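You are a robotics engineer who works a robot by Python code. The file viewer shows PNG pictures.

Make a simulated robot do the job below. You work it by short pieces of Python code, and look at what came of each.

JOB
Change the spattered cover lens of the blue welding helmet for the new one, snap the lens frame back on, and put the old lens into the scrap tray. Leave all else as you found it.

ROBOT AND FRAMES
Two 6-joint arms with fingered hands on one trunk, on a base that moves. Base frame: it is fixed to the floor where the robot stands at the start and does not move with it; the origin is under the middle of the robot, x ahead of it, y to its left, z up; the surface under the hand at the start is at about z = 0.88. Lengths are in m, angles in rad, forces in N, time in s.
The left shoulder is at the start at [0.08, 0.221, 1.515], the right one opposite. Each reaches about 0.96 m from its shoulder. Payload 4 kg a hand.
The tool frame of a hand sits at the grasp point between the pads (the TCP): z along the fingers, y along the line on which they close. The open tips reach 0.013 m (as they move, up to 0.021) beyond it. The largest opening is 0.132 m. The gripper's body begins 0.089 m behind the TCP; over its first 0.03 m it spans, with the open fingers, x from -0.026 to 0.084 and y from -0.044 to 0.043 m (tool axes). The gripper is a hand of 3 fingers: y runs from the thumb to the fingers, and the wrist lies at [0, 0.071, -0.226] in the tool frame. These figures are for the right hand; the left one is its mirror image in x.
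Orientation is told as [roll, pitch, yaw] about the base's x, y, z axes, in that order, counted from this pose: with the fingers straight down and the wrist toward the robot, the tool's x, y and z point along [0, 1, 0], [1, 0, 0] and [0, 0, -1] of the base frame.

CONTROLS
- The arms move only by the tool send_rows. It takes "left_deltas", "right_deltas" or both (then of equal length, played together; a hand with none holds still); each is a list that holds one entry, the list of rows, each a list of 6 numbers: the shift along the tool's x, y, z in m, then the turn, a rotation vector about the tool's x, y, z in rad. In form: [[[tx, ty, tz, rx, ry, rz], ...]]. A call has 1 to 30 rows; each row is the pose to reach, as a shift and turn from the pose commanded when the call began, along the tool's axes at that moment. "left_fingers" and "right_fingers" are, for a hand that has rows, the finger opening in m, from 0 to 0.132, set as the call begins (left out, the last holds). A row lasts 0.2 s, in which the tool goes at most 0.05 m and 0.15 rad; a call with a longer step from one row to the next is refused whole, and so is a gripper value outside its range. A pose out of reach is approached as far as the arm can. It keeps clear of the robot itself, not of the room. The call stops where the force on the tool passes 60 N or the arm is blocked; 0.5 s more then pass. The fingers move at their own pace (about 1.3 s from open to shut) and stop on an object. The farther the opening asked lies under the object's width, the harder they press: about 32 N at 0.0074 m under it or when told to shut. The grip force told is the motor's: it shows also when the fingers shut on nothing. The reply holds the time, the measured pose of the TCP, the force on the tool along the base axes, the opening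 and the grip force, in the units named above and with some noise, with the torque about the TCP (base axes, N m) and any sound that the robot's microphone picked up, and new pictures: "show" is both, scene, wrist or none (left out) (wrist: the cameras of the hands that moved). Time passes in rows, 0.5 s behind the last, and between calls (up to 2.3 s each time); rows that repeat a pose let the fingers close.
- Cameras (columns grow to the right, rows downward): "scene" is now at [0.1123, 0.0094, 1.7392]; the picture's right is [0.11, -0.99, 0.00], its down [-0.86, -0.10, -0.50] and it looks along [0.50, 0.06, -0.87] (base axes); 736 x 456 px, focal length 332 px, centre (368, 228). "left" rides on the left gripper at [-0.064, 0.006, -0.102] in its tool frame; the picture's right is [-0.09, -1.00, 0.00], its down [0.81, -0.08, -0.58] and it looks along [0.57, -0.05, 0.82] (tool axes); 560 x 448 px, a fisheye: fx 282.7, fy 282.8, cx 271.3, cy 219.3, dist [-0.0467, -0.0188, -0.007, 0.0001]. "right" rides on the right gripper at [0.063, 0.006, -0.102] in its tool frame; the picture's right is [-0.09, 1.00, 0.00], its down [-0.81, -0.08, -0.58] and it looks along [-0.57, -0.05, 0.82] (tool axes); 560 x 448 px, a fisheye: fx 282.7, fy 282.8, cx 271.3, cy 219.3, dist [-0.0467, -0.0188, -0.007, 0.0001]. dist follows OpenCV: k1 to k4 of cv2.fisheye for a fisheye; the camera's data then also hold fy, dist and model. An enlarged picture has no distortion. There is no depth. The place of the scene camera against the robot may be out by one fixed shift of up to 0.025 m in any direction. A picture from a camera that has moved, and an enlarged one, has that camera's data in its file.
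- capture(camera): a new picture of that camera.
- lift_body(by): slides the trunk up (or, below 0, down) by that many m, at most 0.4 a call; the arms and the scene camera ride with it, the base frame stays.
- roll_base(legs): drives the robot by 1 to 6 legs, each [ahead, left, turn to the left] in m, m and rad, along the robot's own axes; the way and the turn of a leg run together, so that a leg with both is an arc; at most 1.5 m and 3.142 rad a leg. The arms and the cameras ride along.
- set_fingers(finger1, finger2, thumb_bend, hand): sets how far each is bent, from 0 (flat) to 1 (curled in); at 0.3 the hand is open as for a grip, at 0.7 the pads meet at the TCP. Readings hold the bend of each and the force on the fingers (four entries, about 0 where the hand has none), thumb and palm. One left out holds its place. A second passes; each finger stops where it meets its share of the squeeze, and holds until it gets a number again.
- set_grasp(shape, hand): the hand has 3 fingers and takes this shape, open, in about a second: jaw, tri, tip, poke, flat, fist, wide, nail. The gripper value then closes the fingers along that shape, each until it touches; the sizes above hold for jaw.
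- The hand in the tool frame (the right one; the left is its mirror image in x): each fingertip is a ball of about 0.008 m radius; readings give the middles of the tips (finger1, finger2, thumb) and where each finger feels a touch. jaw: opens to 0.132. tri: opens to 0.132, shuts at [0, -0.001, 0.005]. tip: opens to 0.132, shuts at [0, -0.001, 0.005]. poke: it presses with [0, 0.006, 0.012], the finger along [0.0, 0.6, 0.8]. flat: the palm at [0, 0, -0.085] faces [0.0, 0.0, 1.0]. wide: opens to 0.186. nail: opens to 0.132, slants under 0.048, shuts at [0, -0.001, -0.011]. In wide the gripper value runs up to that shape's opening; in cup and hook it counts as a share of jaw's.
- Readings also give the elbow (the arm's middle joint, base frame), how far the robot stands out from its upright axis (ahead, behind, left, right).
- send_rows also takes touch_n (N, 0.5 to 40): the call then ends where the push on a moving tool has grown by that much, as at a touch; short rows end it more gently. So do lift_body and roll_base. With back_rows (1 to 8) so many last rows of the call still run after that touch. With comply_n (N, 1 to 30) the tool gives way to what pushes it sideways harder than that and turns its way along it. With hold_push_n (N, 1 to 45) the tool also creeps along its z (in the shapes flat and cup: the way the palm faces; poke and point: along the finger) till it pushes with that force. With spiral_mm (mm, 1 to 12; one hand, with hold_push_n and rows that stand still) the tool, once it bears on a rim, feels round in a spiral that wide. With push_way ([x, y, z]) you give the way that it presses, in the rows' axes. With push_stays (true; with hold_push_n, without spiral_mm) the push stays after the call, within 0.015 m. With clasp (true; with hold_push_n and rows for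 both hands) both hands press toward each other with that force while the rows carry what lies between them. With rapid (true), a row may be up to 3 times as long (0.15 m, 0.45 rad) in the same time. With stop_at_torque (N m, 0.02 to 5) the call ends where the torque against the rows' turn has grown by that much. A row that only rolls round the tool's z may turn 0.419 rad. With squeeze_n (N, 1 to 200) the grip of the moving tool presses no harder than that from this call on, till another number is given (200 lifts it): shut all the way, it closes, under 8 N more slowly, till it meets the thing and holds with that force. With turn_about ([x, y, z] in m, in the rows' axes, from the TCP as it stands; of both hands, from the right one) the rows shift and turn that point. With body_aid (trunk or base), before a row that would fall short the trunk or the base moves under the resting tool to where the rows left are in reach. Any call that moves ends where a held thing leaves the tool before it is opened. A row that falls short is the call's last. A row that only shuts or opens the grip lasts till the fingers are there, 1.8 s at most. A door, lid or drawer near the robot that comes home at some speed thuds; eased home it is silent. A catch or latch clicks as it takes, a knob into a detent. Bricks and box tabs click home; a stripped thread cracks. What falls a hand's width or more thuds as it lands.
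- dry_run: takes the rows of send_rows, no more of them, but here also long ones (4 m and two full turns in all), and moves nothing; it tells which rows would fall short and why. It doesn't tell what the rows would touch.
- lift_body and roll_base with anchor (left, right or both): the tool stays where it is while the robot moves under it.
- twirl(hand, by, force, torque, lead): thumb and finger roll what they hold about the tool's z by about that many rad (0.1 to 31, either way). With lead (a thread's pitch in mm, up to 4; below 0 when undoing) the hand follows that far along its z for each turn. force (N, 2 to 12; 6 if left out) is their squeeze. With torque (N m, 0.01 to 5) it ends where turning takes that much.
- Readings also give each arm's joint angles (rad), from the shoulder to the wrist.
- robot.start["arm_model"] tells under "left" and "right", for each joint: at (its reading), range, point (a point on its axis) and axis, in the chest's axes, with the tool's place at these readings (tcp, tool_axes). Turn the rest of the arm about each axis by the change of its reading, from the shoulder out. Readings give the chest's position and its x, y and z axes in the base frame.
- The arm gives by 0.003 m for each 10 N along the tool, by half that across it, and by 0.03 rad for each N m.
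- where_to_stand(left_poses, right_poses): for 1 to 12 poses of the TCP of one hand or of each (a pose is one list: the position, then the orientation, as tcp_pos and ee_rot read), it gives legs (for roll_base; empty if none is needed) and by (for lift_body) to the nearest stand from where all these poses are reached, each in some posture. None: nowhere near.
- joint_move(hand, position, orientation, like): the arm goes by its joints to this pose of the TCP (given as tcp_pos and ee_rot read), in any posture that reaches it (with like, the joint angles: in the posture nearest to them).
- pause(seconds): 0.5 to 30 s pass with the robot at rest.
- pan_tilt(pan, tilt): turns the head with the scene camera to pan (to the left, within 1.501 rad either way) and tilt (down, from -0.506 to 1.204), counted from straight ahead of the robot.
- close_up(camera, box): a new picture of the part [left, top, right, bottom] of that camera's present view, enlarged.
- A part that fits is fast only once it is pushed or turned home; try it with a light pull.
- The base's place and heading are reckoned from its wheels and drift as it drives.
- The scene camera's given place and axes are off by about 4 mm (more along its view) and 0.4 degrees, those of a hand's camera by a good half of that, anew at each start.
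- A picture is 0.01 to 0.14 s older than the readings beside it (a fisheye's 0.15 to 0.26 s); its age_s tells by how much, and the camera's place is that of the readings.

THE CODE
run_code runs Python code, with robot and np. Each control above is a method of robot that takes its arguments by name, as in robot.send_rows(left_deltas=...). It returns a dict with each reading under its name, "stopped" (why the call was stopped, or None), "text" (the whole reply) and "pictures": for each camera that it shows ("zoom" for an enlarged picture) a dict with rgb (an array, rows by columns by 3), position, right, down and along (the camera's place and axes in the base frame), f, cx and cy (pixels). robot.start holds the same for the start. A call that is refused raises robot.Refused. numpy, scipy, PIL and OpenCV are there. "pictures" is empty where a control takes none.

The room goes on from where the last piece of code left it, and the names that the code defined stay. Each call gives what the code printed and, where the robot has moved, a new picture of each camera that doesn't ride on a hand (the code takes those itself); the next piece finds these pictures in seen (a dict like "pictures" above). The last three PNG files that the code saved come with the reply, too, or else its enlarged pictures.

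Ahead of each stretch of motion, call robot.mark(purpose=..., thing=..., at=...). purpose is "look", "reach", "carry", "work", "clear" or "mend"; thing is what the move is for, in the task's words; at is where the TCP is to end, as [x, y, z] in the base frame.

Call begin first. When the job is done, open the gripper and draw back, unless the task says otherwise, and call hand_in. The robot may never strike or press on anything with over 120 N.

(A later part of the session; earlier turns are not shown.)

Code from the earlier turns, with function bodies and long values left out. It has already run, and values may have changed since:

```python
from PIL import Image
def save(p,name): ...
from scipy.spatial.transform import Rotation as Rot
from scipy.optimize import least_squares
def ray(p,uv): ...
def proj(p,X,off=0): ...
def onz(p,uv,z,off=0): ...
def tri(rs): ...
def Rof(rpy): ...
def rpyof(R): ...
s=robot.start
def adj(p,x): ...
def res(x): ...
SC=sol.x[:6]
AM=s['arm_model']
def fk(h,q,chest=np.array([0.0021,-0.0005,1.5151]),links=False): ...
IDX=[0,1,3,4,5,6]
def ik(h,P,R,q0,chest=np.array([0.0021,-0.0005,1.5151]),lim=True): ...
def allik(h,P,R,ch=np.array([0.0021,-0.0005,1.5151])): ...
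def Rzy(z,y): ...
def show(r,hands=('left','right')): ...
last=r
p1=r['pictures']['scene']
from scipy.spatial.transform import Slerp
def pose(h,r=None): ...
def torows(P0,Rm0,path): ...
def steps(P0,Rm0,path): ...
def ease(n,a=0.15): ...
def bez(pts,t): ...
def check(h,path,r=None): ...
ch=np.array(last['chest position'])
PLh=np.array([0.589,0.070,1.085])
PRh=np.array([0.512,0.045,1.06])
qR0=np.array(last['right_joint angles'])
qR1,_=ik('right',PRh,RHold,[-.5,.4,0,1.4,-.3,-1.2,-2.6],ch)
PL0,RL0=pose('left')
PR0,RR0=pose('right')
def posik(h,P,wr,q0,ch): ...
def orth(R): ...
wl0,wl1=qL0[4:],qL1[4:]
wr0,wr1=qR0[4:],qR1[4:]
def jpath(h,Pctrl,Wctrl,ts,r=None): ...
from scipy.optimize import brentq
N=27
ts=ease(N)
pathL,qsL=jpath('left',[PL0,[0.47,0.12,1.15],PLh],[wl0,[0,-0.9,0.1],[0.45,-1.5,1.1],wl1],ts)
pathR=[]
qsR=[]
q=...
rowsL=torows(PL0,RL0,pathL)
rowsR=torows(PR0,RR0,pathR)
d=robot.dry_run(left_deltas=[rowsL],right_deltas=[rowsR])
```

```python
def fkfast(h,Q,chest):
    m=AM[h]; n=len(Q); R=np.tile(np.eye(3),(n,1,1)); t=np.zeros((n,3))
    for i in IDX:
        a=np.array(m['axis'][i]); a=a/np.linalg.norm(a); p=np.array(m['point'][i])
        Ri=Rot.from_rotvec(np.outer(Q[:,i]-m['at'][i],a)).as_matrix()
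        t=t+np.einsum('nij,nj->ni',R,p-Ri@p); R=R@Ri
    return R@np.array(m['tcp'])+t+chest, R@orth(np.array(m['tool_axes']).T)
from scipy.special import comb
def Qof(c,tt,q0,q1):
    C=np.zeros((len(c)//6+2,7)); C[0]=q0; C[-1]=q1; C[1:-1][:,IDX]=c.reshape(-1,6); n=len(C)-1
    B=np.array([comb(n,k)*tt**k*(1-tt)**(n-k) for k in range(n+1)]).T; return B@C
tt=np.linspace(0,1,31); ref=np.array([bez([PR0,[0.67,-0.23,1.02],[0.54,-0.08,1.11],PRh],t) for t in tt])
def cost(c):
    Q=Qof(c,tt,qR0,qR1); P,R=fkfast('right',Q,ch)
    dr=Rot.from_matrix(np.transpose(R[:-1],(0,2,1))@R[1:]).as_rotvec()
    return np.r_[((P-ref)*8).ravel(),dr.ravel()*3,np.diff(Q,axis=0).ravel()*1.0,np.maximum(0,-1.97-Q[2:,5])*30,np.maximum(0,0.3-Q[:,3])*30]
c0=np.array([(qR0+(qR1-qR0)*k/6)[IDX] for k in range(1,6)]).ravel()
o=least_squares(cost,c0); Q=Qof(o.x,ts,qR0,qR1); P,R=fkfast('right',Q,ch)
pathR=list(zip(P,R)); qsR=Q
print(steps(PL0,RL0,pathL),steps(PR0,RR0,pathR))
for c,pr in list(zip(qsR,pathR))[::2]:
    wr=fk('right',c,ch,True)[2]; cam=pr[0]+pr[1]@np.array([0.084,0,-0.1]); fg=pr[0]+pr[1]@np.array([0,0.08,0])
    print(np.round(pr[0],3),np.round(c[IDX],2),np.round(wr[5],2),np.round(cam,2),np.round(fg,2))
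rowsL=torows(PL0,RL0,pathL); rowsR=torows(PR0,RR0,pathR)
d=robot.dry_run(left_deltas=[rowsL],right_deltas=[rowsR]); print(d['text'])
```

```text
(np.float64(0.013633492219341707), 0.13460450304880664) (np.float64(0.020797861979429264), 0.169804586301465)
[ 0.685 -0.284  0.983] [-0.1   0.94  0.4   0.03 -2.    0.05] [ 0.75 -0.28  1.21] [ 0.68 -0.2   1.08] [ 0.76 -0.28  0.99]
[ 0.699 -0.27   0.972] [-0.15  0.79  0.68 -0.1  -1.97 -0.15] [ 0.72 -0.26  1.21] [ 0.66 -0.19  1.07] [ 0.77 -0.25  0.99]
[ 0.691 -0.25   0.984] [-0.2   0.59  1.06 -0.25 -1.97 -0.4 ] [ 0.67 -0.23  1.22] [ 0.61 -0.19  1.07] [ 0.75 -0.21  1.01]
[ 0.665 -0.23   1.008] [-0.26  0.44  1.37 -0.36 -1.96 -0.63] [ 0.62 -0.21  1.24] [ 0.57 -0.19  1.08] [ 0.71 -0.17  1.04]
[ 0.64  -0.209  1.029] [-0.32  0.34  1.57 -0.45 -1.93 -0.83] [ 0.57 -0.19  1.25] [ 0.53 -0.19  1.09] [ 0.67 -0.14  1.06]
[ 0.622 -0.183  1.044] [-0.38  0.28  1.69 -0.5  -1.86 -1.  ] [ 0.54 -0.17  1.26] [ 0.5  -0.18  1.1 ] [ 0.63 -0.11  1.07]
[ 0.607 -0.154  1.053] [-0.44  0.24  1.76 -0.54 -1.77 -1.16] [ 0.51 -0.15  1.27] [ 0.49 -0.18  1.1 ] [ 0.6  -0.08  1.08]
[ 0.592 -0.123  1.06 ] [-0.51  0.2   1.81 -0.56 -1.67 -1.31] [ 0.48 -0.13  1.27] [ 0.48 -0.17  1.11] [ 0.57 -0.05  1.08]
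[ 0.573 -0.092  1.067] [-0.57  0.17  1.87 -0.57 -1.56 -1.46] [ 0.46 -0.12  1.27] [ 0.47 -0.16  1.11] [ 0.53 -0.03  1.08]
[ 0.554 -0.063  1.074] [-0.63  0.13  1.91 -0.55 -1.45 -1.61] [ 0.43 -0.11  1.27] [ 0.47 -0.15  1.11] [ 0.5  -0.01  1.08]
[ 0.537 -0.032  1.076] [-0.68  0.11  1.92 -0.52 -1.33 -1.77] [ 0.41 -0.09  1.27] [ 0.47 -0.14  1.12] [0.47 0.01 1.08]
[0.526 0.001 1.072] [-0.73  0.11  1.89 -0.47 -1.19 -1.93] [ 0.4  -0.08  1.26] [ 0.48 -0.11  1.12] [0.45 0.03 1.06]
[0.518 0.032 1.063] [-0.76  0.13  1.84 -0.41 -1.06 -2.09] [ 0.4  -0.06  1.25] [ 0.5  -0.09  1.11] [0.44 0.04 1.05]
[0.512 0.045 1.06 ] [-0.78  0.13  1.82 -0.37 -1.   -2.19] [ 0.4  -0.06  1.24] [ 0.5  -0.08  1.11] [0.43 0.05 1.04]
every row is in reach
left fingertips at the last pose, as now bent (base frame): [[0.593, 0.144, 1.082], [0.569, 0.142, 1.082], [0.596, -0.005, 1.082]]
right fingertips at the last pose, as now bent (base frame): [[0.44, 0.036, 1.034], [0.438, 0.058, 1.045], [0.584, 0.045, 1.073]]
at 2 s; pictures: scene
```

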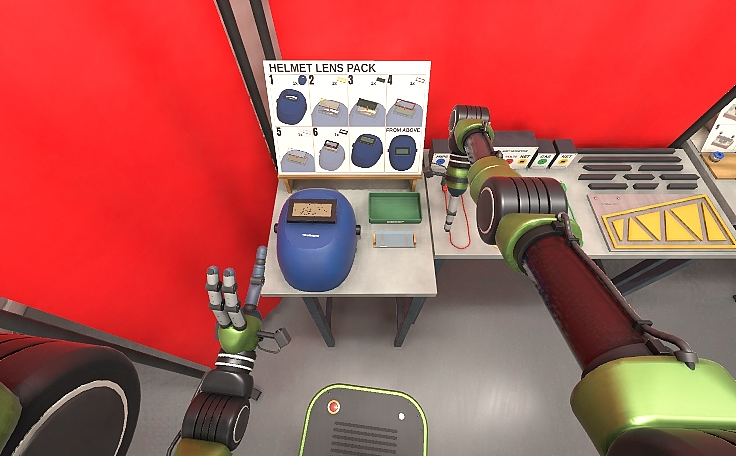

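```python
def retime(dense,P0,Rm0,N,vp=0.03,vr=0.14,a=0.08):
    pp=[(P0,Rm0)]+list(dense)
    d=np.array([max(np.linalg.norm(b[0]-a_[0])/vp,Rot.from_matrix(a_[1].T@b[1]).magnitude()/vr) for a_,b in zip(pp,pp[1:])]); sarr=np.cumsum(d)/d.sum()
    return [dense[min(len(dense)-1,int(np.searchsorted(sarr,t-1e-9)))] for t in ease(N,a)]
td=np.linspace(0,1,1200)[1:]
P,R=fkfast('right',Qof(o.x,td,qR0,qR1),ch)
pathR=retime(list(zip(P,R)),PR0,RR0,N)
print(steps(PL0,RL0,pathL),steps(PR0,RR0,pathR))
rowsL=torows(PL0,RL0,pathL); rowsR=torows(PR0,RR0,pathR)
d=robot.dry_run(left_deltas=[rowsL],right_deltas=[rowsR]); print(d['text'])
assert 'every row is in reach' in d['text'] and steps(PR0,RR0,pathR)[1]<0.149
robot.mark(purpose='reach',thing='lens frame',at=[0.589,0.070,1.085])
r=robot.send_rows(left_deltas=[rowsL],right_deltas=[rowsR],right_fingers=0.0,left_fingers=0.132,show='none'); last=r; show(r)
print(r['left_fingertips'],r['right_fingertips'])
pl=robot.capture(camera='left')['pictures']['left']; pr=robot.capture(camera='right')['pictures']['right']
save(pl,'a.png'); save(pr,'b.png')
```

```text
(np.float64(0.013633492219341707), 0.13460450304880664) (np.float64(0.020323808290114882), 0.1269632790751687)
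every row is in reach
left fingertips at the last pose, as now bent (base frame): [[0.593, 0.144, 1.082], [0.569, 0.142, 1.082], [0.596, -0.005, 1.082]]
right fingertips at the last pose, as now bent (base frame): [[0.44, 0.036, 1.034], [0.438, 0.058, 1.045], [0.584, 0.045, 1.073]]
t 8.8 stopped None
left pos [0.5879, 0.0705, 1.0867] rot [0.002, -0.003, 1.67] F [-0.3, 0.4, 0.3] M [-0.01, 0.0, -0.02] w 0.1321 ff 0.1 q [0.093, 0.354, 0.0, 1.738, 0.763, -1.96, 1.925]
right pos [0.5091, 0.0445, 1.0592] rot [-0.469, 0.223, 3.132] F [-0.2, 0.0, -1.2] M [0.0, 0.01, 0.01] w 0.0002 ff 32.1 q [-0.78, 0.117, 0.0, 1.841, -0.38, -1.002, -2.183]
   left joints allow a turn about the tool's z of: [0.0, -1.222]
   right joints allow a turn about the tool's z of: [1.571, -0.524]
   trunk travel left (down, up): [-0.768, 0.072]
   robot x, y, heading: [0.0207, -0.1311, 0.002]
   chest position: [0.0235, -0.1258, 1.5155]
[[-0.0117, 0.0733, 0.0051], [0.012, 0.0746, 0.0044], [-0.0004, -0.0755, 0.0046]] [[0.0123, -0.0012, 0.0028], [-0.0124, -0.0013, 0.0018], [-0.0004, 0.0033, -0.0013]]
at 9 s; pictures: scene, a.png, b.png
```

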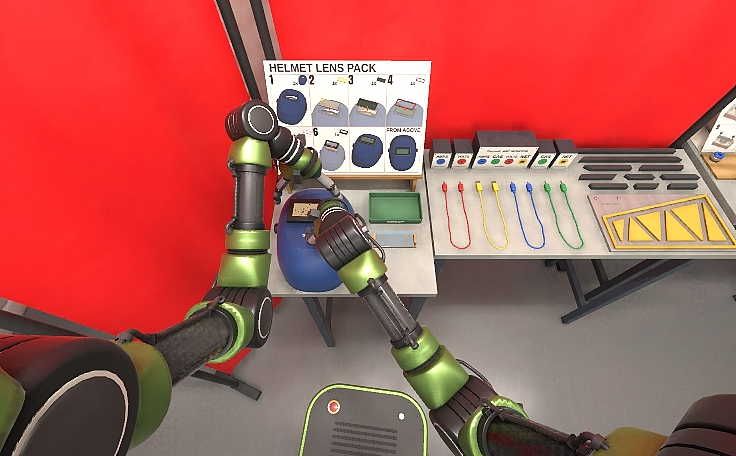

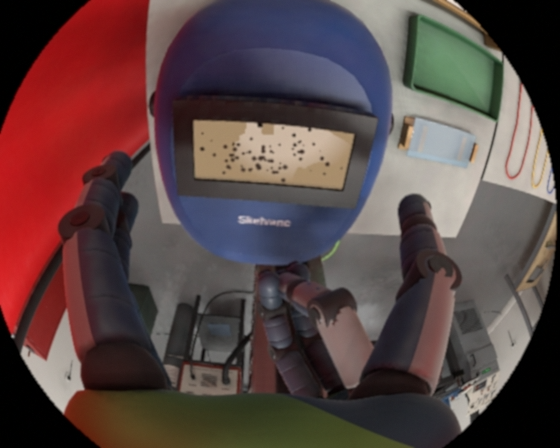

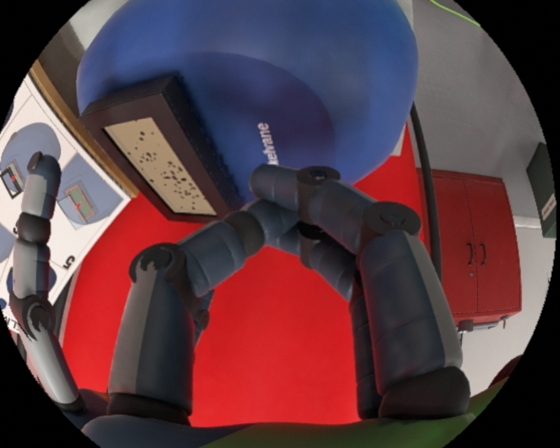

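```python
def zoom(cam,box,name=None):
    z=robot.close_up(camera=cam,box=[int(b) for b in box])['pictures']['zoom']
    if name: save(z,name)
    return z
def bright(z,name,g=0.6):
    a=(255*(np.asarray(z['rgb'])/255.)**g).astype(np.uint8); Image.fromarray(a).save(name)
zl=zoom('left',[160,50,392,250]); bright(zl,'a.png')
zr=zoom('right',[65,55,285,245]); bright(zr,'b.png')
for z in (zl,zr): print({k:v for k,v in z.items() if k!='rgb'})
```

```text
{'position': array([0.651 , 0.0816, 1.1879]), 'right': array([ 0.1931, -0.9811, -0.0029]), 'down': array([-0.8019, -0.1595,  0.5757]), 'along': array([-0.5653, -0.1088, -0.8176]), 'f': 530.3, 'cx': 266.2, 'cy': 454.6, 'age_s': 0.209}
{'position': array([ 0.4906, -0.0589,  1.1186]), 'right': array([-0.979 ,  0.0941, -0.1806]), 'down': array([-0.1164,  0.4686,  0.8757]), 'along': array([ 0.1671,  0.8784, -0.4478]), 'f': 432.7, 'cx': 535.5, 'cy': 467.6, 'age_s': 0.179}
at 9 s; pictures: a.png, b.png
```

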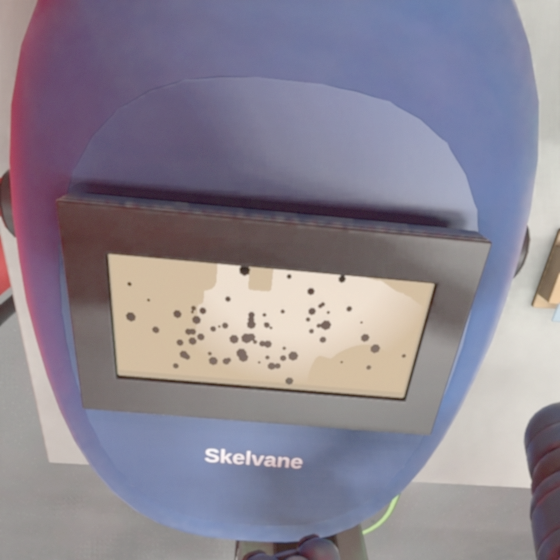

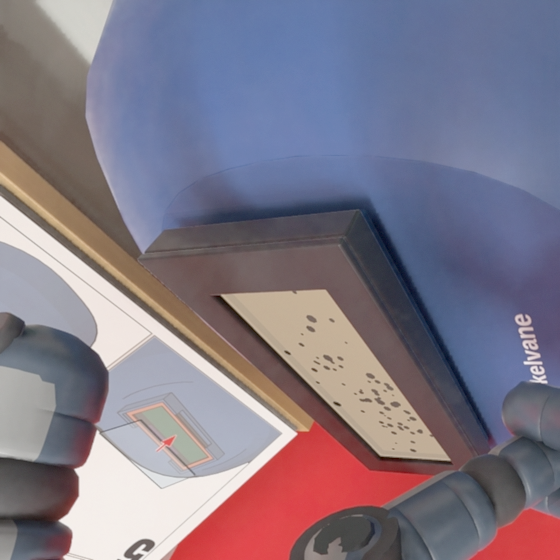

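```python
for nm,a,b in (('FR',(491,239),(138,260)),('NR',(432,436),(342,238)),('FL',(56,199),(370,470)),('wFR',(436,282),(211,295)),('wNR',(405,400),(326,289)),('wFL',(108,253),(380,457)),('wNL',(116,378),(453,464)),
               ('spot',(375,349),(311,319.5)),('spot',(341.5,279),(288,352.5)),('spot',(403.5,355.5),(296,292)),('spot',(369,367.5),(332,321)),('logo e',(298,464),(521,318))):
    print(nm,tri([ray(zl,a),ray(zr,b)]))
for z in (1.028,1.031,1.034):
    P=np.array([onz(zl,a,z) for a in [(56,199),(491,239),(432,436),(84,408)]]); print(z,P.mean(0),[round(float(np.linalg.norm(P[i]-P[(i+1)%4])),4) for i in range(4)],np.degrees(np.arctan2(*(P[0]-P[1]+P[3]-P[2])[[1,0]]))-90)
X=tri([ray(zl,(432,436)),ray(zr,(342,238))])[0]
for dz in (0.010,0.012,0.014): print(dz,proj(zr,X-[0,0,dz]))
print(proj(zr,X))
```

```text
FR (array([0.6283, 0.0121, 1.0316]), [0.0013427093087694823, 0.001342709308769665])
NR (array([0.5614, 0.0041, 1.0299]), [0.00039634783896077424, 0.000396347838960879])
FL (array([0.6142, 0.1327, 1.0333]), [0.0008818767494753582, 0.0008818767494754228])
wFR (array([0.614 , 0.0232, 1.0319]), [0.0010463529272189752, 0.0010463529272188876])
wNR (array([0.574 , 0.0189, 1.031 ]), [0.0003442817640984242, 0.0003442817640985496])
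wFL (array([0.6026, 0.1189, 1.0319]), [0.0006132623993704583, 0.0006132623993704487])
wNL (array([0.5633, 0.1152, 1.0326]), [0.0006884733603273198, 0.0006884733603272391])
spot (array([0.5888, 0.0337, 1.0285]), [0.00048710184160319185, 0.0004871018416030628])
spot (array([0.6083, 0.0504, 1.0287]), [0.0004638037779995423, 0.0004638037779995995])
spot (array([0.5881, 0.0237, 1.0277]), [0.00043663402850432854, 0.00043663402850419947])
spot (array([0.5818, 0.0338, 1.0283]), [0.00018526837523575898, 0.0001852683752357614])
logo e (array([0.5258, 0.0444, 1.0104]), [0.00042528813176321634, 0.0004252881317631612])
1.028 [0.5871 0.0688 1.028 ] [0.1227, 0.0675, 0.1235, 0.0666] 6.058162791804108
1.031 [0.5883 0.0691 1.031 ] [0.1204, 0.0662, 0.1212, 0.0653] 6.058162791804122
1.034 [0.5895 0.0693 1.034 ] [0.1181, 0.065, 0.1188, 0.0641] 6.058162791804122
0.01 [358.2987 214.3666]
0.012 [361.105  209.6356]
0.014 [363.8668 204.9795]
[343.5619 239.2109]
at 9 s; pictures: none, as the robot has not moved
```

```python
def line(h,P1,R1=None,n=None,vp=0.02,vr=0.12,r=None,ctrl=()):
    P0,Rm0=pose(h,r); R1=Rm0 if R1 is None else R1; P1=np.array(P1,float)
    if n is None: n=int(max(2,np.ceil(1.2*max(np.linalg.norm(P1-P0)/vp,Rot.from_matrix(Rm0.T@R1).magnitude()/vr))))
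    sl=Slerp([0,1],Rot.from_matrix([Rm0,R1]))
    return torows(P0,Rm0,[(bez([P0,*ctrl,P1],t),sl(min(t,1)).as_matrix()) for t in ease(n)])
yawF=np.radians(6.0); RF=Rof([0,0,yawF+np.pi/2]); CF=np.array([0.5885,0.0693])
robot.mark(purpose='reach',thing='lens frame',at=[0.5885,0.0698,1.032])
r=robot.send_rows(left_deltas=[line('left',[0.5885,0.0698,1.032],RF,n=6)],right_deltas=[line('right',[0.514,0.070,1.029],n=6,ctrl=[[0.513,0.066,1.05]])],touch_n=4); last=r; show(r)
pl=robot.capture(camera='left')['pictures']['left']; pr=robot.capture(camera='right')['pictures']['right']
bright(pl,'a.png',0.7); bright(pr,'b.png',0.7)
```

```text
t 11.6 stopped None
left pos [0.5901, 0.0694, 1.0323] rot [-0.002, 0.005, 1.678] F [0.0, 0.8, -0.3] M [0.01, -0.04, -0.03] w 0.1321 ff 0.0 q [0.094, 0.307, 0.0, 1.641, 0.735, -1.845, 1.826]
right pos [0.5153, 0.0693, 1.0283] rot [-0.469, 0.223, 3.13] F [-0.6, -0.5, -0.3] M [-0.02, 0.03, 0.0] w 0.0002 ff 32.4 q [-0.812, 0.154, 0.0, 1.703, -0.438, -0.922, -2.1]
   left joints allow a turn about the tool's z of: [0.175, -1.222]
   right joints allow a turn about the tool's z of: [1.92, -0.524]
   trunk travel left (down, up): [-0.768, 0.072]
   robot x, y, heading: [0.0207, -0.1311, 0.002]
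   chest position: [0.0234, -0.1256, 1.5155]
at 12 s; pictures: scene, a.png, b.png
```

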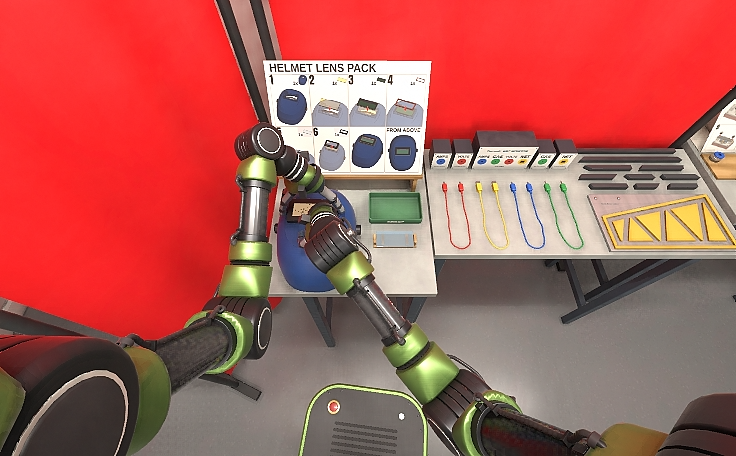

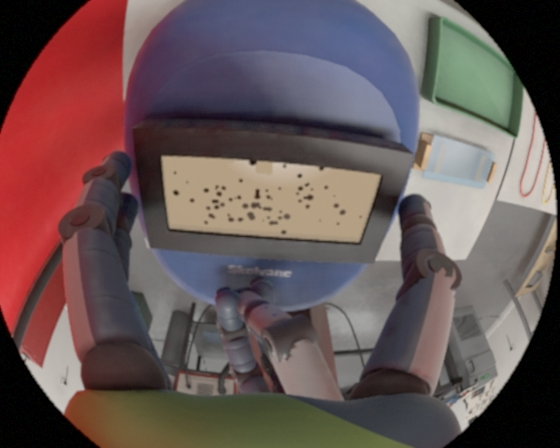

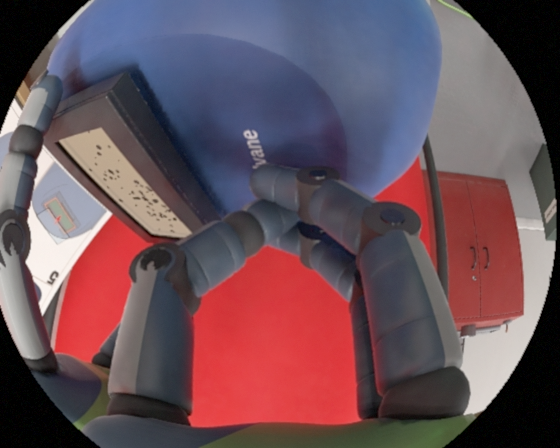

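```python
z1=zoom('right',[10,50,170,190]); bright(z1,'a.png')
z2=zoom('left',[90,70,450,300]); bright(z2,'b.png'); zl_ref=z2; pl_ref=pl; pr_ref=pr
P,R=pose('left')
for t in last['left_fingertips']:
    X=P+R@np.array(t); print(X,proj(z1,X),proj(z2,X))
```

```text
[0.5939 0.1435 1.0269] [492.8403 614.8692] [ 87.7634 274.4974]
[0.5702 0.1423 1.0275] [522.781  619.4504] [ 99.189  329.2262]
[ 0.5986 -0.0056  1.0281] [231.8419 382.9528] [464.9112 332.5523]
at 12 s; pictures: a.png, b.png
```

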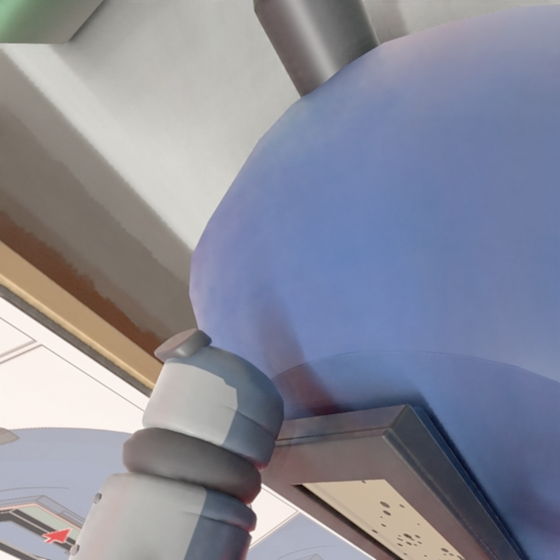

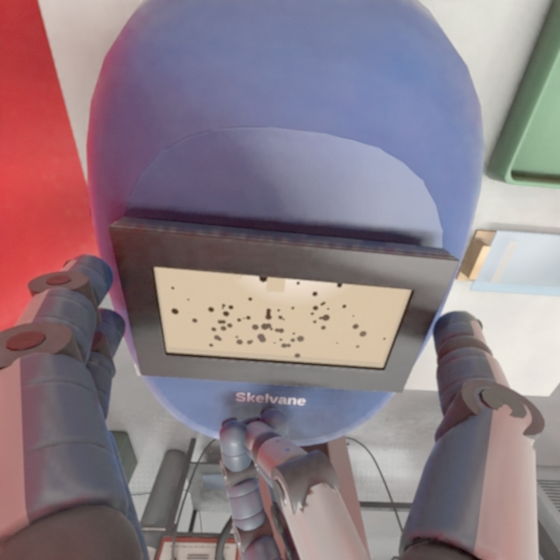

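```python
def tooldir(h,v): return [float(x) for x in pose(h)[1].T@np.array(v,float)]
Z6=[0.,0,0,0,0,0]
robot.mark(purpose='work',thing='blue welding helmet',at=[0.515,0.069,1.026])
r=robot.send_rows(right_deltas=[[Z6]*5],hold_push_n=25,push_way=tooldir('right',[0,0,-1]),push_stays=True); last=r; show(r)
print(r['right_fingertips'],r['right_finger forces'])
robot.mark(purpose='reach',thing='lens frame',at=[0.589,0.0694,1.0305])
d=tooldir('left',[-0.0012,0,-0.0017])+[0,0,0]
r=robot.send_rows(left_deltas=[[d,d,d]],left_fingers=0.108); last=r; show(r)
print({k:v for k,v in r.items() if k.startswith('left_') and ('finger' in k or 'touch' in k or 'bend' in k)})
z2=zoom('left',[90,70,450,300]); bright(z2,'b.png'); z1=zoom('right',[10,50,170,190]); bright(z1,'a.png')
```

```text
t 13.0 stopped None
left pos [0.5886, 0.0686, 1.0334] rot [-0.003, 0.004, 1.678] F [-0.7, -0.4, 0.1] M [-0.01, 0.0, -0.01] w 0.1321 ff 0.1 q [0.094, 0.309, 0.0, 1.634, 0.735, -1.841, 1.824]
right pos [0.5159, 0.0703, 1.0212] rot [-0.48, 0.237, 3.128] F [-1.9, 0.0, 21.9] M [-0.13, -0.03, -0.05] w 0.0002 ff 31.4 q [-0.812, 0.15, 0.0, 1.674, -0.452, -0.88, -2.077]
   right joints allow a turn about the tool's z of: [2.269, -0.524]
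   trunk travel left (down, up): [-0.768, 0.072]
   robot x, y, heading: [0.0207, -0.1311, 0.002]
   chest position: [0.0192, -0.1276, 1.5157]
[[0.0125, -0.0062, -0.0016], [-0.0124, -0.0013, 0.0018], [-0.0002, 0.0042, -0.002]] [0.0, 0.0, 0.0, 0.0, 38.1, 0.1]
t 13.9 stopped None
left pos [0.5891, 0.0686, 1.0333] rot [-0.005, 0.005, 1.676] F [1.9, -1.5, 2.9] M [-0.13, 0.02, -0.03] w 0.1237 ff 32.0 q [0.094, 0.307, 0.0, 1.635, 0.738, -1.841, 1.822]
right pos [0.5174, 0.07, 1.0196] rot [-0.482, 0.234, 3.126] F [-2.7, 1.0, 24.4] M [-0.15, 0.01, -0.06] w 0.0002 ff 32.0 q [-0.81, 0.152, 0.0, 1.67, -0.452, -0.878, -2.077]
   left joints allow a turn about the tool's z of: [0.175, -1.222]
   trunk travel left (down, up): [-0.768, 0.072]
   robot x, y, heading: [0.0207, -0.1311, 0.002]
   chest position: [0.019, -0.1278, 1.5156]
{'left_finger_force': 32.0, 'left_bend': [0.34, 0.34, 0.33], 'left_finger forces': [13.8, 13.8, 0.0, 0.0, 29.4, 0.1], 'left_fingertips': [[-0.0112, 0.0678, 0.0063], [0.012, 0.0681, 0.0061], [0.0005, -0.0678, 0.0045]], 'left_touch': [[-0.0109, 0.0632, 0.0039], [0.012, 0.0629, 0.0037], [0.0001, -0.0611, 0.0016]]}
at 14 s; pictures: scene, b.png, a.png
```

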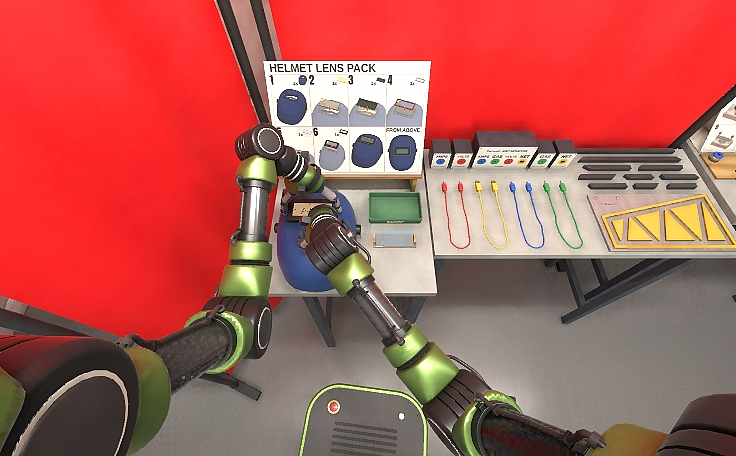

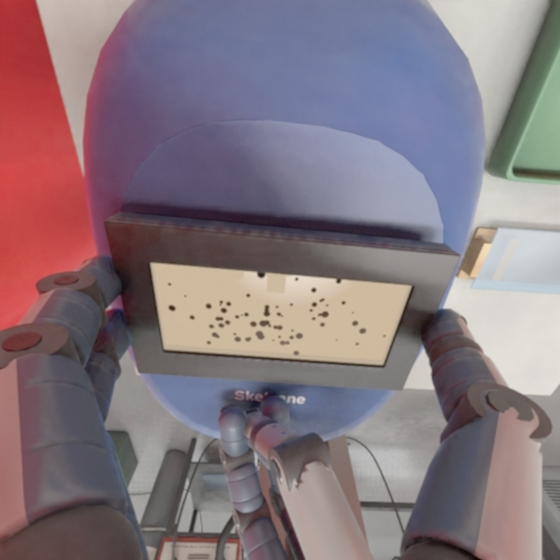

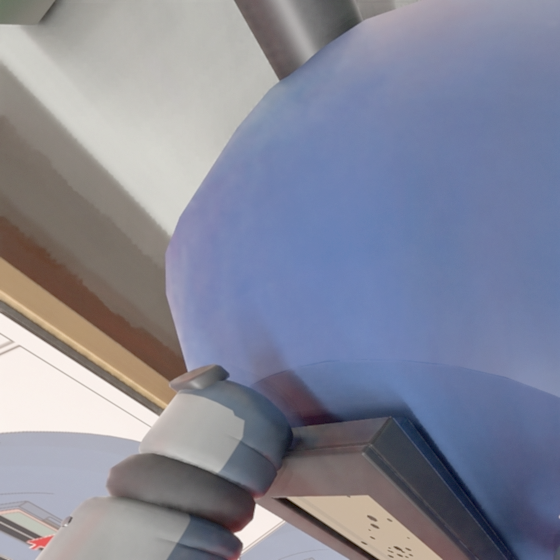

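```python
seat=dict(last); zl_seat=z2; pl_seat=robot.capture(camera='left')['pictures']['left']
def vrows(h,v,n,hold=0):
    d=np.array(tooldir(h,v)); rows=[[float(x) for x in np.r_[d*(i+1)/n,0,0,0]] for i in range(n)]
    return rows+[rows[-1]]*hold
def fing(r,h): print({k:v for k,v in r.items() if k.startswith(h+'_') and ('finger' in k or 'touch' in k or 'bend' in k)})
robot.mark(purpose='work',thing='lens frame',at=[0.589,0.0686,1.048])
r=robot.send_rows(left_deltas=[vrows('left',[0,0,0.015],8)],touch_n=21); last=r; show(r); fing(r,'left')
z2=zoom('left',[90,70,450,300]); bright(z2,'b.png'); z1=zoom('right',[10,40,270,260]); bright(z1,'a.png')
```

```text
t 16.6 stopped None
left pos [0.5872, 0.0674, 1.0456] rot [-0.003, 0.003, 1.68] F [0.0, -0.1, -0.5] M [-0.01, 0.02, 0.0] w 0.1227 ff 32.0 q [0.094, 0.316, 0.0, 1.663, 0.742, -1.869, 1.85]
right pos [0.5165, 0.07, 1.021] rot [-0.481, 0.234, 3.129] F [-0.4, -0.2, 23.9] M [-0.13, 0.02, -0.06] w 0.0002 ff 32.4 q [-0.81, 0.152, 0.0, 1.67, -0.452, -0.878, -2.079]
   left joints allow a turn about the tool's z of: [0.175, -1.222]
   trunk travel left (down, up): [-0.768, 0.072]
   robot x, y, heading: [0.0207, -0.1311, 0.002]
   chest position: [0.0196, -0.1276, 1.5155]
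   heard: pop
{'left_finger_force': 32.0, 'left_bend': [0.34, 0.34, 0.33], 'left_finger forces': [15.7, 15.9, 0.0, 0.0, 31.4, 0.1], 'left_fingertips': [[-0.0112, 0.0678, 0.0063], [0.012, 0.0681, 0.0061], [-0.0003, -0.0669, 0.0048]], 'left_touch': [[-0.0107, 0.0627, 0.0053], [0.0124, 0.0629, 0.0045], [-0.0001, -0.0608, 0.003]]}
at 17 s; pictures: scene, b.png, a.png
```

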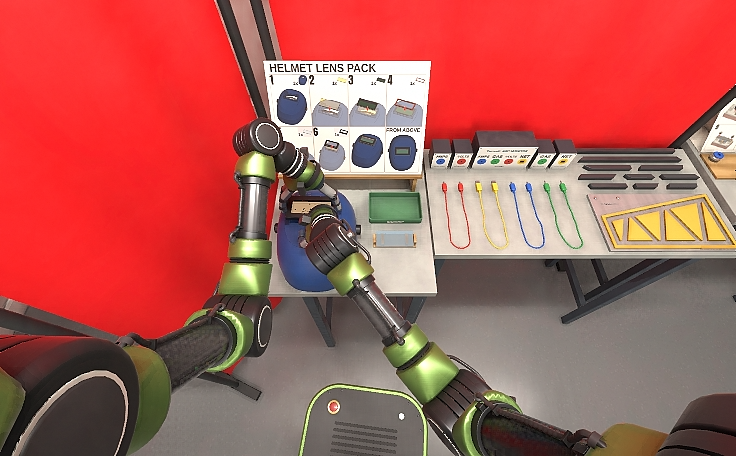

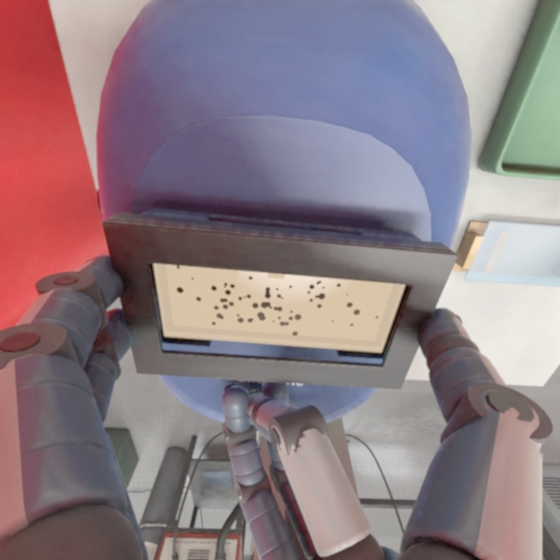

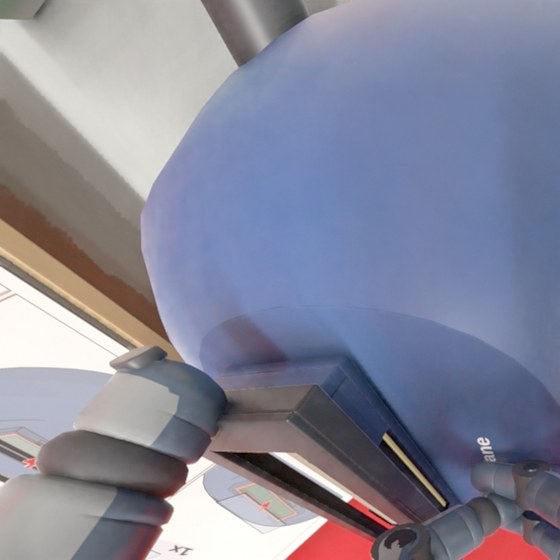

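```python
Image.fromarray(s['pictures']['scene']['rgb'][200:456,100:420]).resize((960,768),Image.LANCZOS).save('a.png')
Image.fromarray(p1['rgb'][200:456,100:420]).resize((960,768),Image.LANCZOS).save('b.png')
p0=adj(s['pictures']['scene'],SC); p1a=adj(p1,SC)
# far post azimuth lines from both stands
def azline(p,uv):
    o,d=ray(p,uv); return o[:2],d[:2]/np.linalg.norm(d[:2])
def cross2(a,b):
    t=np.linalg.solve(np.c_[a[1],-b[1]],b[0]-a[0]); return a[0]+a[1]*t[0]
print('far post left edge',cross2(azline(p0,(276,0)),azline(p1a,(218,0))))
print('near post',cross2(azline(p0,(0,283)),azline(p1a,(0,312))))
```

```text
far post left edge [0.8895 0.2948]
near post [0.2287 0.5531]
at 17 s; pictures: a.png, b.png
```

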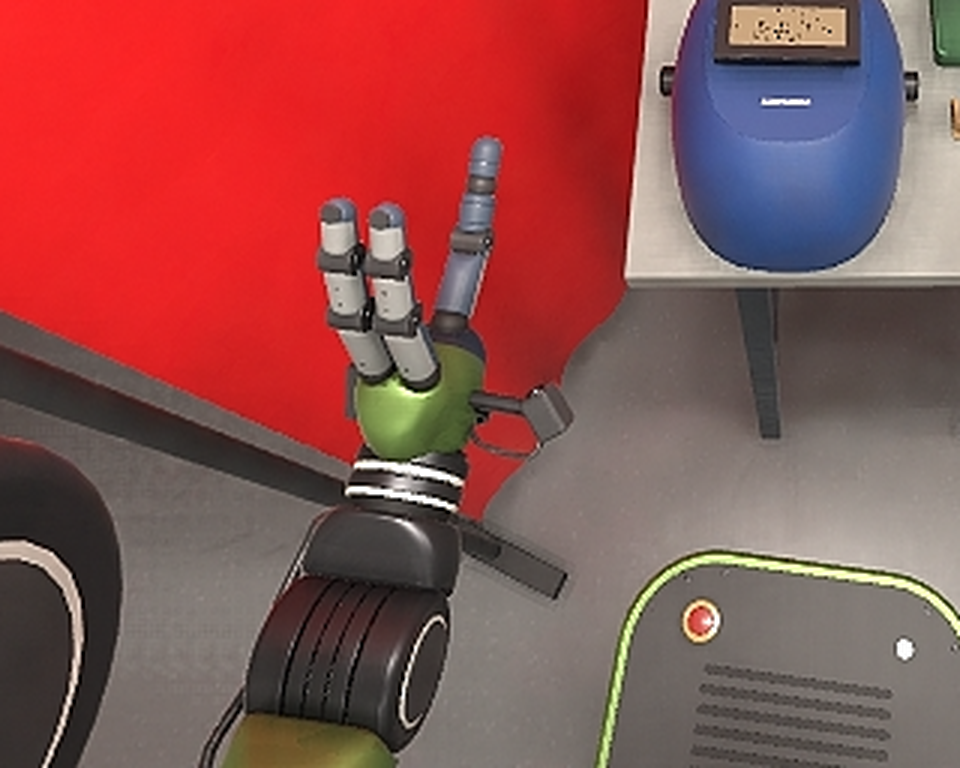

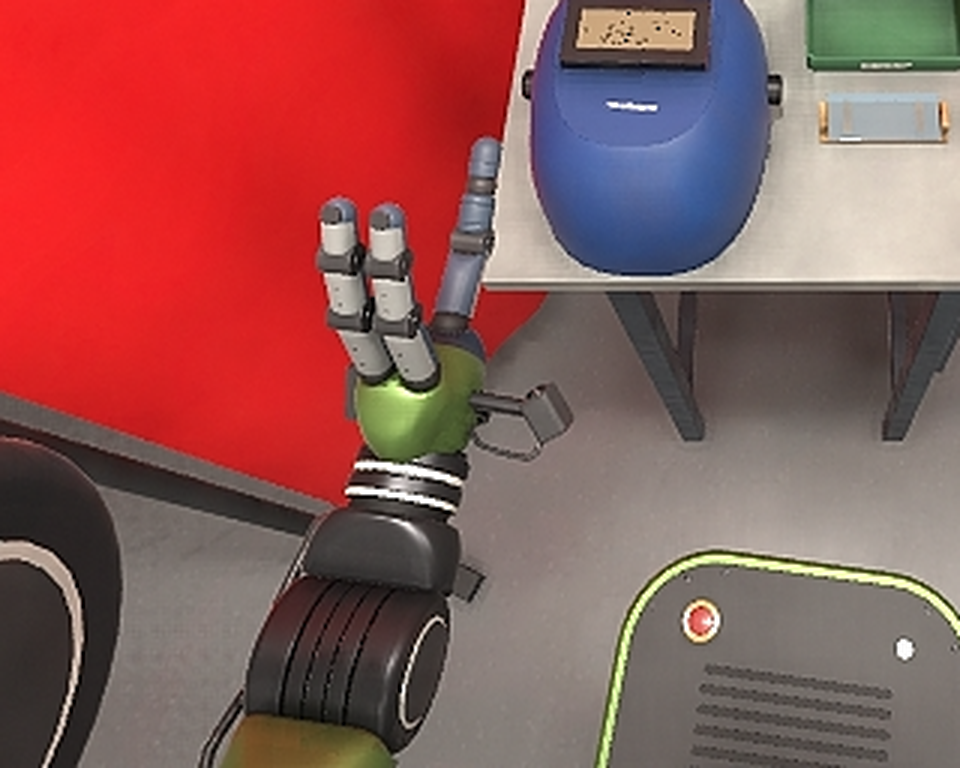

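```python
def campose(h,P,R):
    sg=-1 if h=='left' else 1
    base=pl_seat if h=='left' else pr
    Pm,Rm=(pose('left',seat) if h=='left' else PRcam)
    q=dict(base); q['position']=P+R@(Rm.T@(np.array(base['position'])-Pm))
    for k in('right','down','along'): q[k]=R@Rm.T@np.array(base[k])
    return q
ch=np.array(last['chest position'])
for P in ([0.54,0.22,1.058],[0.56,0.22,1.058],[0.55,0.21,1.058]):
    for dy in (0,10,20):
        for tilt in (0,8):
            R=Rot.from_rotvec([0,-np.radians(tilt),0]).as_matrix()@Rof([0,0,yawF+np.pi/2+np.radians(dy)])
            q,e=ik('left',np.array(P),R,last['left_joint angles'],ch,lim=False)
            c=campose('left',np.array(P),R)
            print(P,dy,tilt,np.round(q[IDX],2),np.round(fk('left',q,ch,True)[2][5],2),[np.round(proj(c,X)) for X in ([0.555,0.066,1.028],[0.622,0.073,1.028])])
```

```text
[0.54, 0.22, 1.058] 0 0 [ 0.43  0.31  1.7   0.79 -2.11  1.64] [0.53 0.29 1.28] [array([485., 203.]), array([511., 120.])]
[0.54, 0.22, 1.058] 0 8 [ 0.45  0.24  1.79  0.81 -2.04  1.55] [0.5  0.29 1.28] [array([481., 207.]), array([500., 120.])]
[0.54, 0.22, 1.058] 10 0 [ 0.43  0.28  1.74  0.78 -2.01  1.77] [0.52 0.29 1.28] [array([469., 233.]), array([508., 158.])]
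[0.54, 0.22, 1.058] 10 8 [ 0.46  0.21  1.83  0.81 -1.93  1.68] [0.49 0.29 1.28] [array([465., 236.]), array([497., 157.])]
[0.54, 0.22, 1.058] 20 0 [ 0.43  0.25  1.78  0.75 -1.91  1.9 ] [0.51 0.28 1.28] [array([449., 259.]), array([499., 194.])]
[0.54, 0.22, 1.058] 20 8 [ 0.46  0.18  1.87  0.79 -1.83  1.81] [0.48 0.28 1.28] [array([445., 261.]), array([488., 191.])]
[0.56, 0.22, 1.058] 0 0 [ 0.41  0.36  1.63  0.78 -2.08  1.63] [0.55 0.29 1.28] [array([473., 226.]), array([504., 144.])]
[0.56, 0.22, 1.058] 0 8 [ 0.44  0.29  1.73  0.8  -2.01  1.55] [0.52 0.29 1.28] [array([471., 231.]), array([495., 145.])]
[0.56, 0.22, 1.058] 10 0 [ 0.41  0.33  1.67  0.77 -1.98  1.77] [0.54 0.29 1.28] [array([454., 252.]), array([497., 180.])]
[0.56, 0.22, 1.058] 10 8 [ 0.44  0.26  1.77  0.8  -1.91  1.68] [0.51 0.29 1.28] [array([452., 257.]), array([488., 180.])]
[0.56, 0.22, 1.058] 20 0 [ 0.42  0.3   1.72  0.74 -1.89  1.9 ] [0.53 0.28 1.28] [array([432., 276.]), array([485., 213.])]
[0.56, 0.22, 1.058] 20 8 [ 0.44  0.22  1.81  0.78 -1.8   1.82] [0.5  0.28 1.28] [array([429., 280.]), array([476., 211.])]
[0.55, 0.21, 1.058] 0 0 [ 0.4   0.33  1.68  0.78 -2.09  1.65] [0.54 0.28 1.28] [array([472., 212.]), array([501., 127.])]
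[0.55, 0.21, 1.058] 0 8 [ 0.43  0.25  1.78  0.81 -2.01  1.57] [0.51 0.28 1.28] [array([469., 217.]), array([491., 128.])]
[0.55, 0.21, 1.058] 10 0 [ 0.4   0.3   1.72  0.77 -1.99  1.79] [0.53 0.28 1.28] [array([455., 240.]), array([497., 163.])]
[0.55, 0.21, 1.058] 10 8 [ 0.43  0.22  1.81  0.8  -1.91  1.7 ] [0.5  0.28 1.28] [array([452., 243.]), array([487., 162.])]
[0.55, 0.21, 1.058] 20 0 [ 0.4   0.27  1.77  0.74 -1.89  1.92] [0.52 0.27 1.28] [array([435., 263.]), array([488., 197.])]
[0.55, 0.21, 1.058] 20 8 [ 0.43  0.19  1.85  0.78 -1.81  1.83] [0.49 0.27 1.28] [array([431., 267.]), array([477., 194.])]
at 17 s; pictures: none, as the robot has not moved
```

```python
RPark=Rot.from_rotvec([0,-np.radians(6),0]).as_matrix()@Rof([0,0,yawF+np.pi/2+np.radians(12)]); PPark=np.array([0.54,0.22,1.06])
RO=Rof([0,0,yawF+np.pi])
n=10
P0,Rm0=pose('left'); sl=Slerp([0,1],Rot.from_matrix([Rm0,RPark]))
pathL=[(bez([P0,[0.589,0.068,1.075],[0.592,0.18,1.062],PPark],t),sl(min(1,max(0,(t-0.15)/0.85))).as_matrix()) for t in ease(n)]
rowsL=torows(P0,Rm0,pathL)
P0r,Rm0r=pose('right'); slr=Slerp([0,1],Rot.from_matrix([Rm0r,RO]))
pathR=[(bez([P0r,[0.514,0.07,1.06],[0.512,0.05,1.068],[0.53,0.04,1.072]],t),slr(0.35*max(0,(t-0.3)/0.7)).as_matrix()) for t in ease(n)]
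rowsR=torows(P0r,Rm0r,pathR)
for a,b in zip(pathL,pathR): print(np.round(a[0],3),np.round(b[0],3))
print(steps(P0,Rm0,pathL),steps(P0r,Rm0r,pathR))
d=robot.dry_run(left_deltas=[rowsL],right_deltas=[rowsR]); print(d['text'])
assert 'every row is in reach' in d['text']
robot.mark(purpose='carry',thing='lens frame',at=[0.54,0.22,1.06])
r=robot.send_rows(left_deltas=[rowsL],right_deltas=[rowsR]); last=r; show(r); fing(r,'left')
pl=robot.capture(camera='left')['pictures']['left']; pr=robot.capture(camera='right')['pictures']['right']
bright(pl,'a.png',0.7); bright(pr,'b.png',0.7)
zs=zoom('scene',[273,186,353,236],'c.png')
```

```text
[0.588 0.069 1.051] [0.516 0.07  1.028]
[0.588 0.077 1.057] [0.515 0.068 1.039]
[0.588 0.09  1.062] [0.515 0.066 1.047]
[0.587 0.108 1.064] [0.515 0.063 1.054]
[0.584 0.129 1.065] [0.516 0.059 1.06 ]
[0.579 0.151 1.064] [0.517 0.055 1.064]
[0.572 0.173 1.063] [0.519 0.05  1.067]
[0.562 0.194 1.062] [0.522 0.046 1.069]
[0.549 0.212 1.061] [0.527 0.042 1.071]
[0.54 0.22 1.06] [0.53  0.04  1.072]
(np.float64(0.02320258335577764), 0.029323626923270667) (np.float64(0.01061284093603128), 0.029134124917184777)
every row is in reach
left fingertips at the last pose, as now bent (base frame): [[0.533, 0.29, 1.053], [0.51, 0.282, 1.05], [0.562, 0.157, 1.057]]
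right fingertips at the last pose, as now bent (base frame): [[0.537, 0.028, 1.058], [0.532, 0.051, 1.061], [0.523, 0.038, 1.06]]
t 19.9 stopped None
left pos [0.5406, 0.2233, 1.0601] rot [-0.098, 0.029, 1.875] F [0.0, -0.5, -0.2] M [0.0, 0.02, 0.0] w 0.1228 ff 32.7 q [0.454, 0.223, 0.0, 1.831, 0.803, -1.948, 1.733]
right pos [0.53, 0.0387, 1.0589] rot [-0.295, 0.145, -3.094] F [-0.6, -0.1, 0.0] M [0.01, -0.01, -0.02] w 0.0002 ff 32.0 q [-0.764, 0.244, 0.0, 1.738, -0.36, -1.164, -2.335]
   left joints allow a turn about the tool's z of: [0.0, -1.396]
   right joints allow a turn about the tool's z of: [1.396, -0.524]
   trunk travel left (down, up): [-0.768, 0.072]
   robot x, y, heading: [0.0207, -0.1311, 0.002]
   chest position: [0.0231, -0.1252, 1.5151]
{'left_finger_force': 32.7, 'left_bend': [0.34, 0.34, 0.33], 'left_finger forces': [15.7, 15.8, 0.0, 0.1, 31.3, 0.0], 'left_fingertips': [[-0.0124, 0.0669, 0.0064], [0.012, 0.0681, 0.0061], [-0.0003, -0.0669, 0.0048]], 'left_touch': [[-0.0113, 0.0637, 0.0038], [0.012, 0.0624, 0.004], [0.0006, -0.0613, 0.0031]]}
at 22 s; pictures: scene, a.png, b.png, c.png
```

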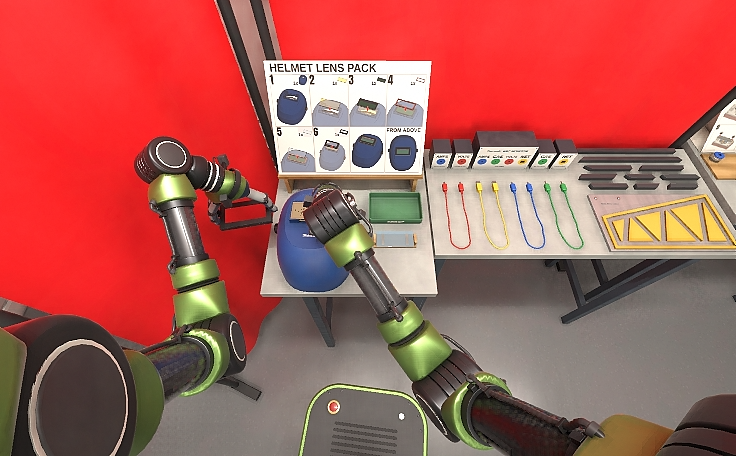

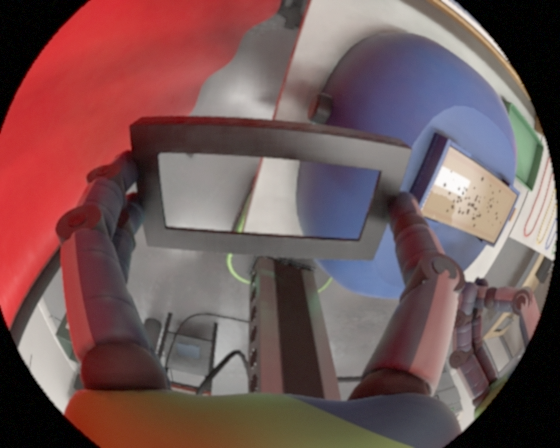

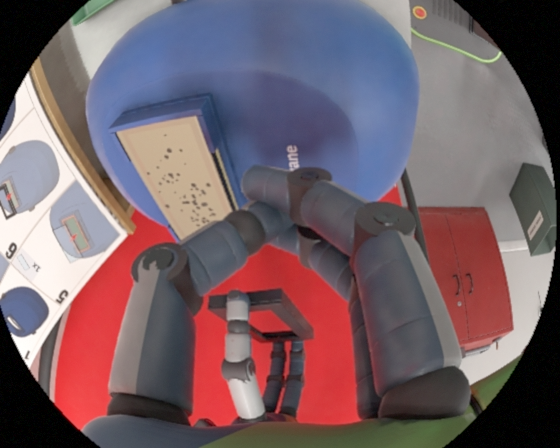

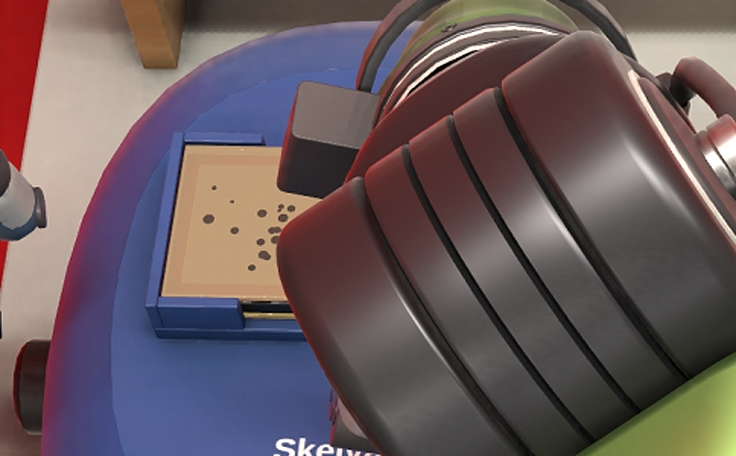

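```python
zr=zoom('right',[100,85,260,245]); bright(zr,'a.png',0.75)
zr2=zoom('right',[190,125,260,215]); bright(zr2,'b.png',0.6)
zl=zoom('left',[400,120,530,260]); bright(zl,'c.png',0.75)
```

```text
at 26 s; pictures: a.png, b.png, c.png
```

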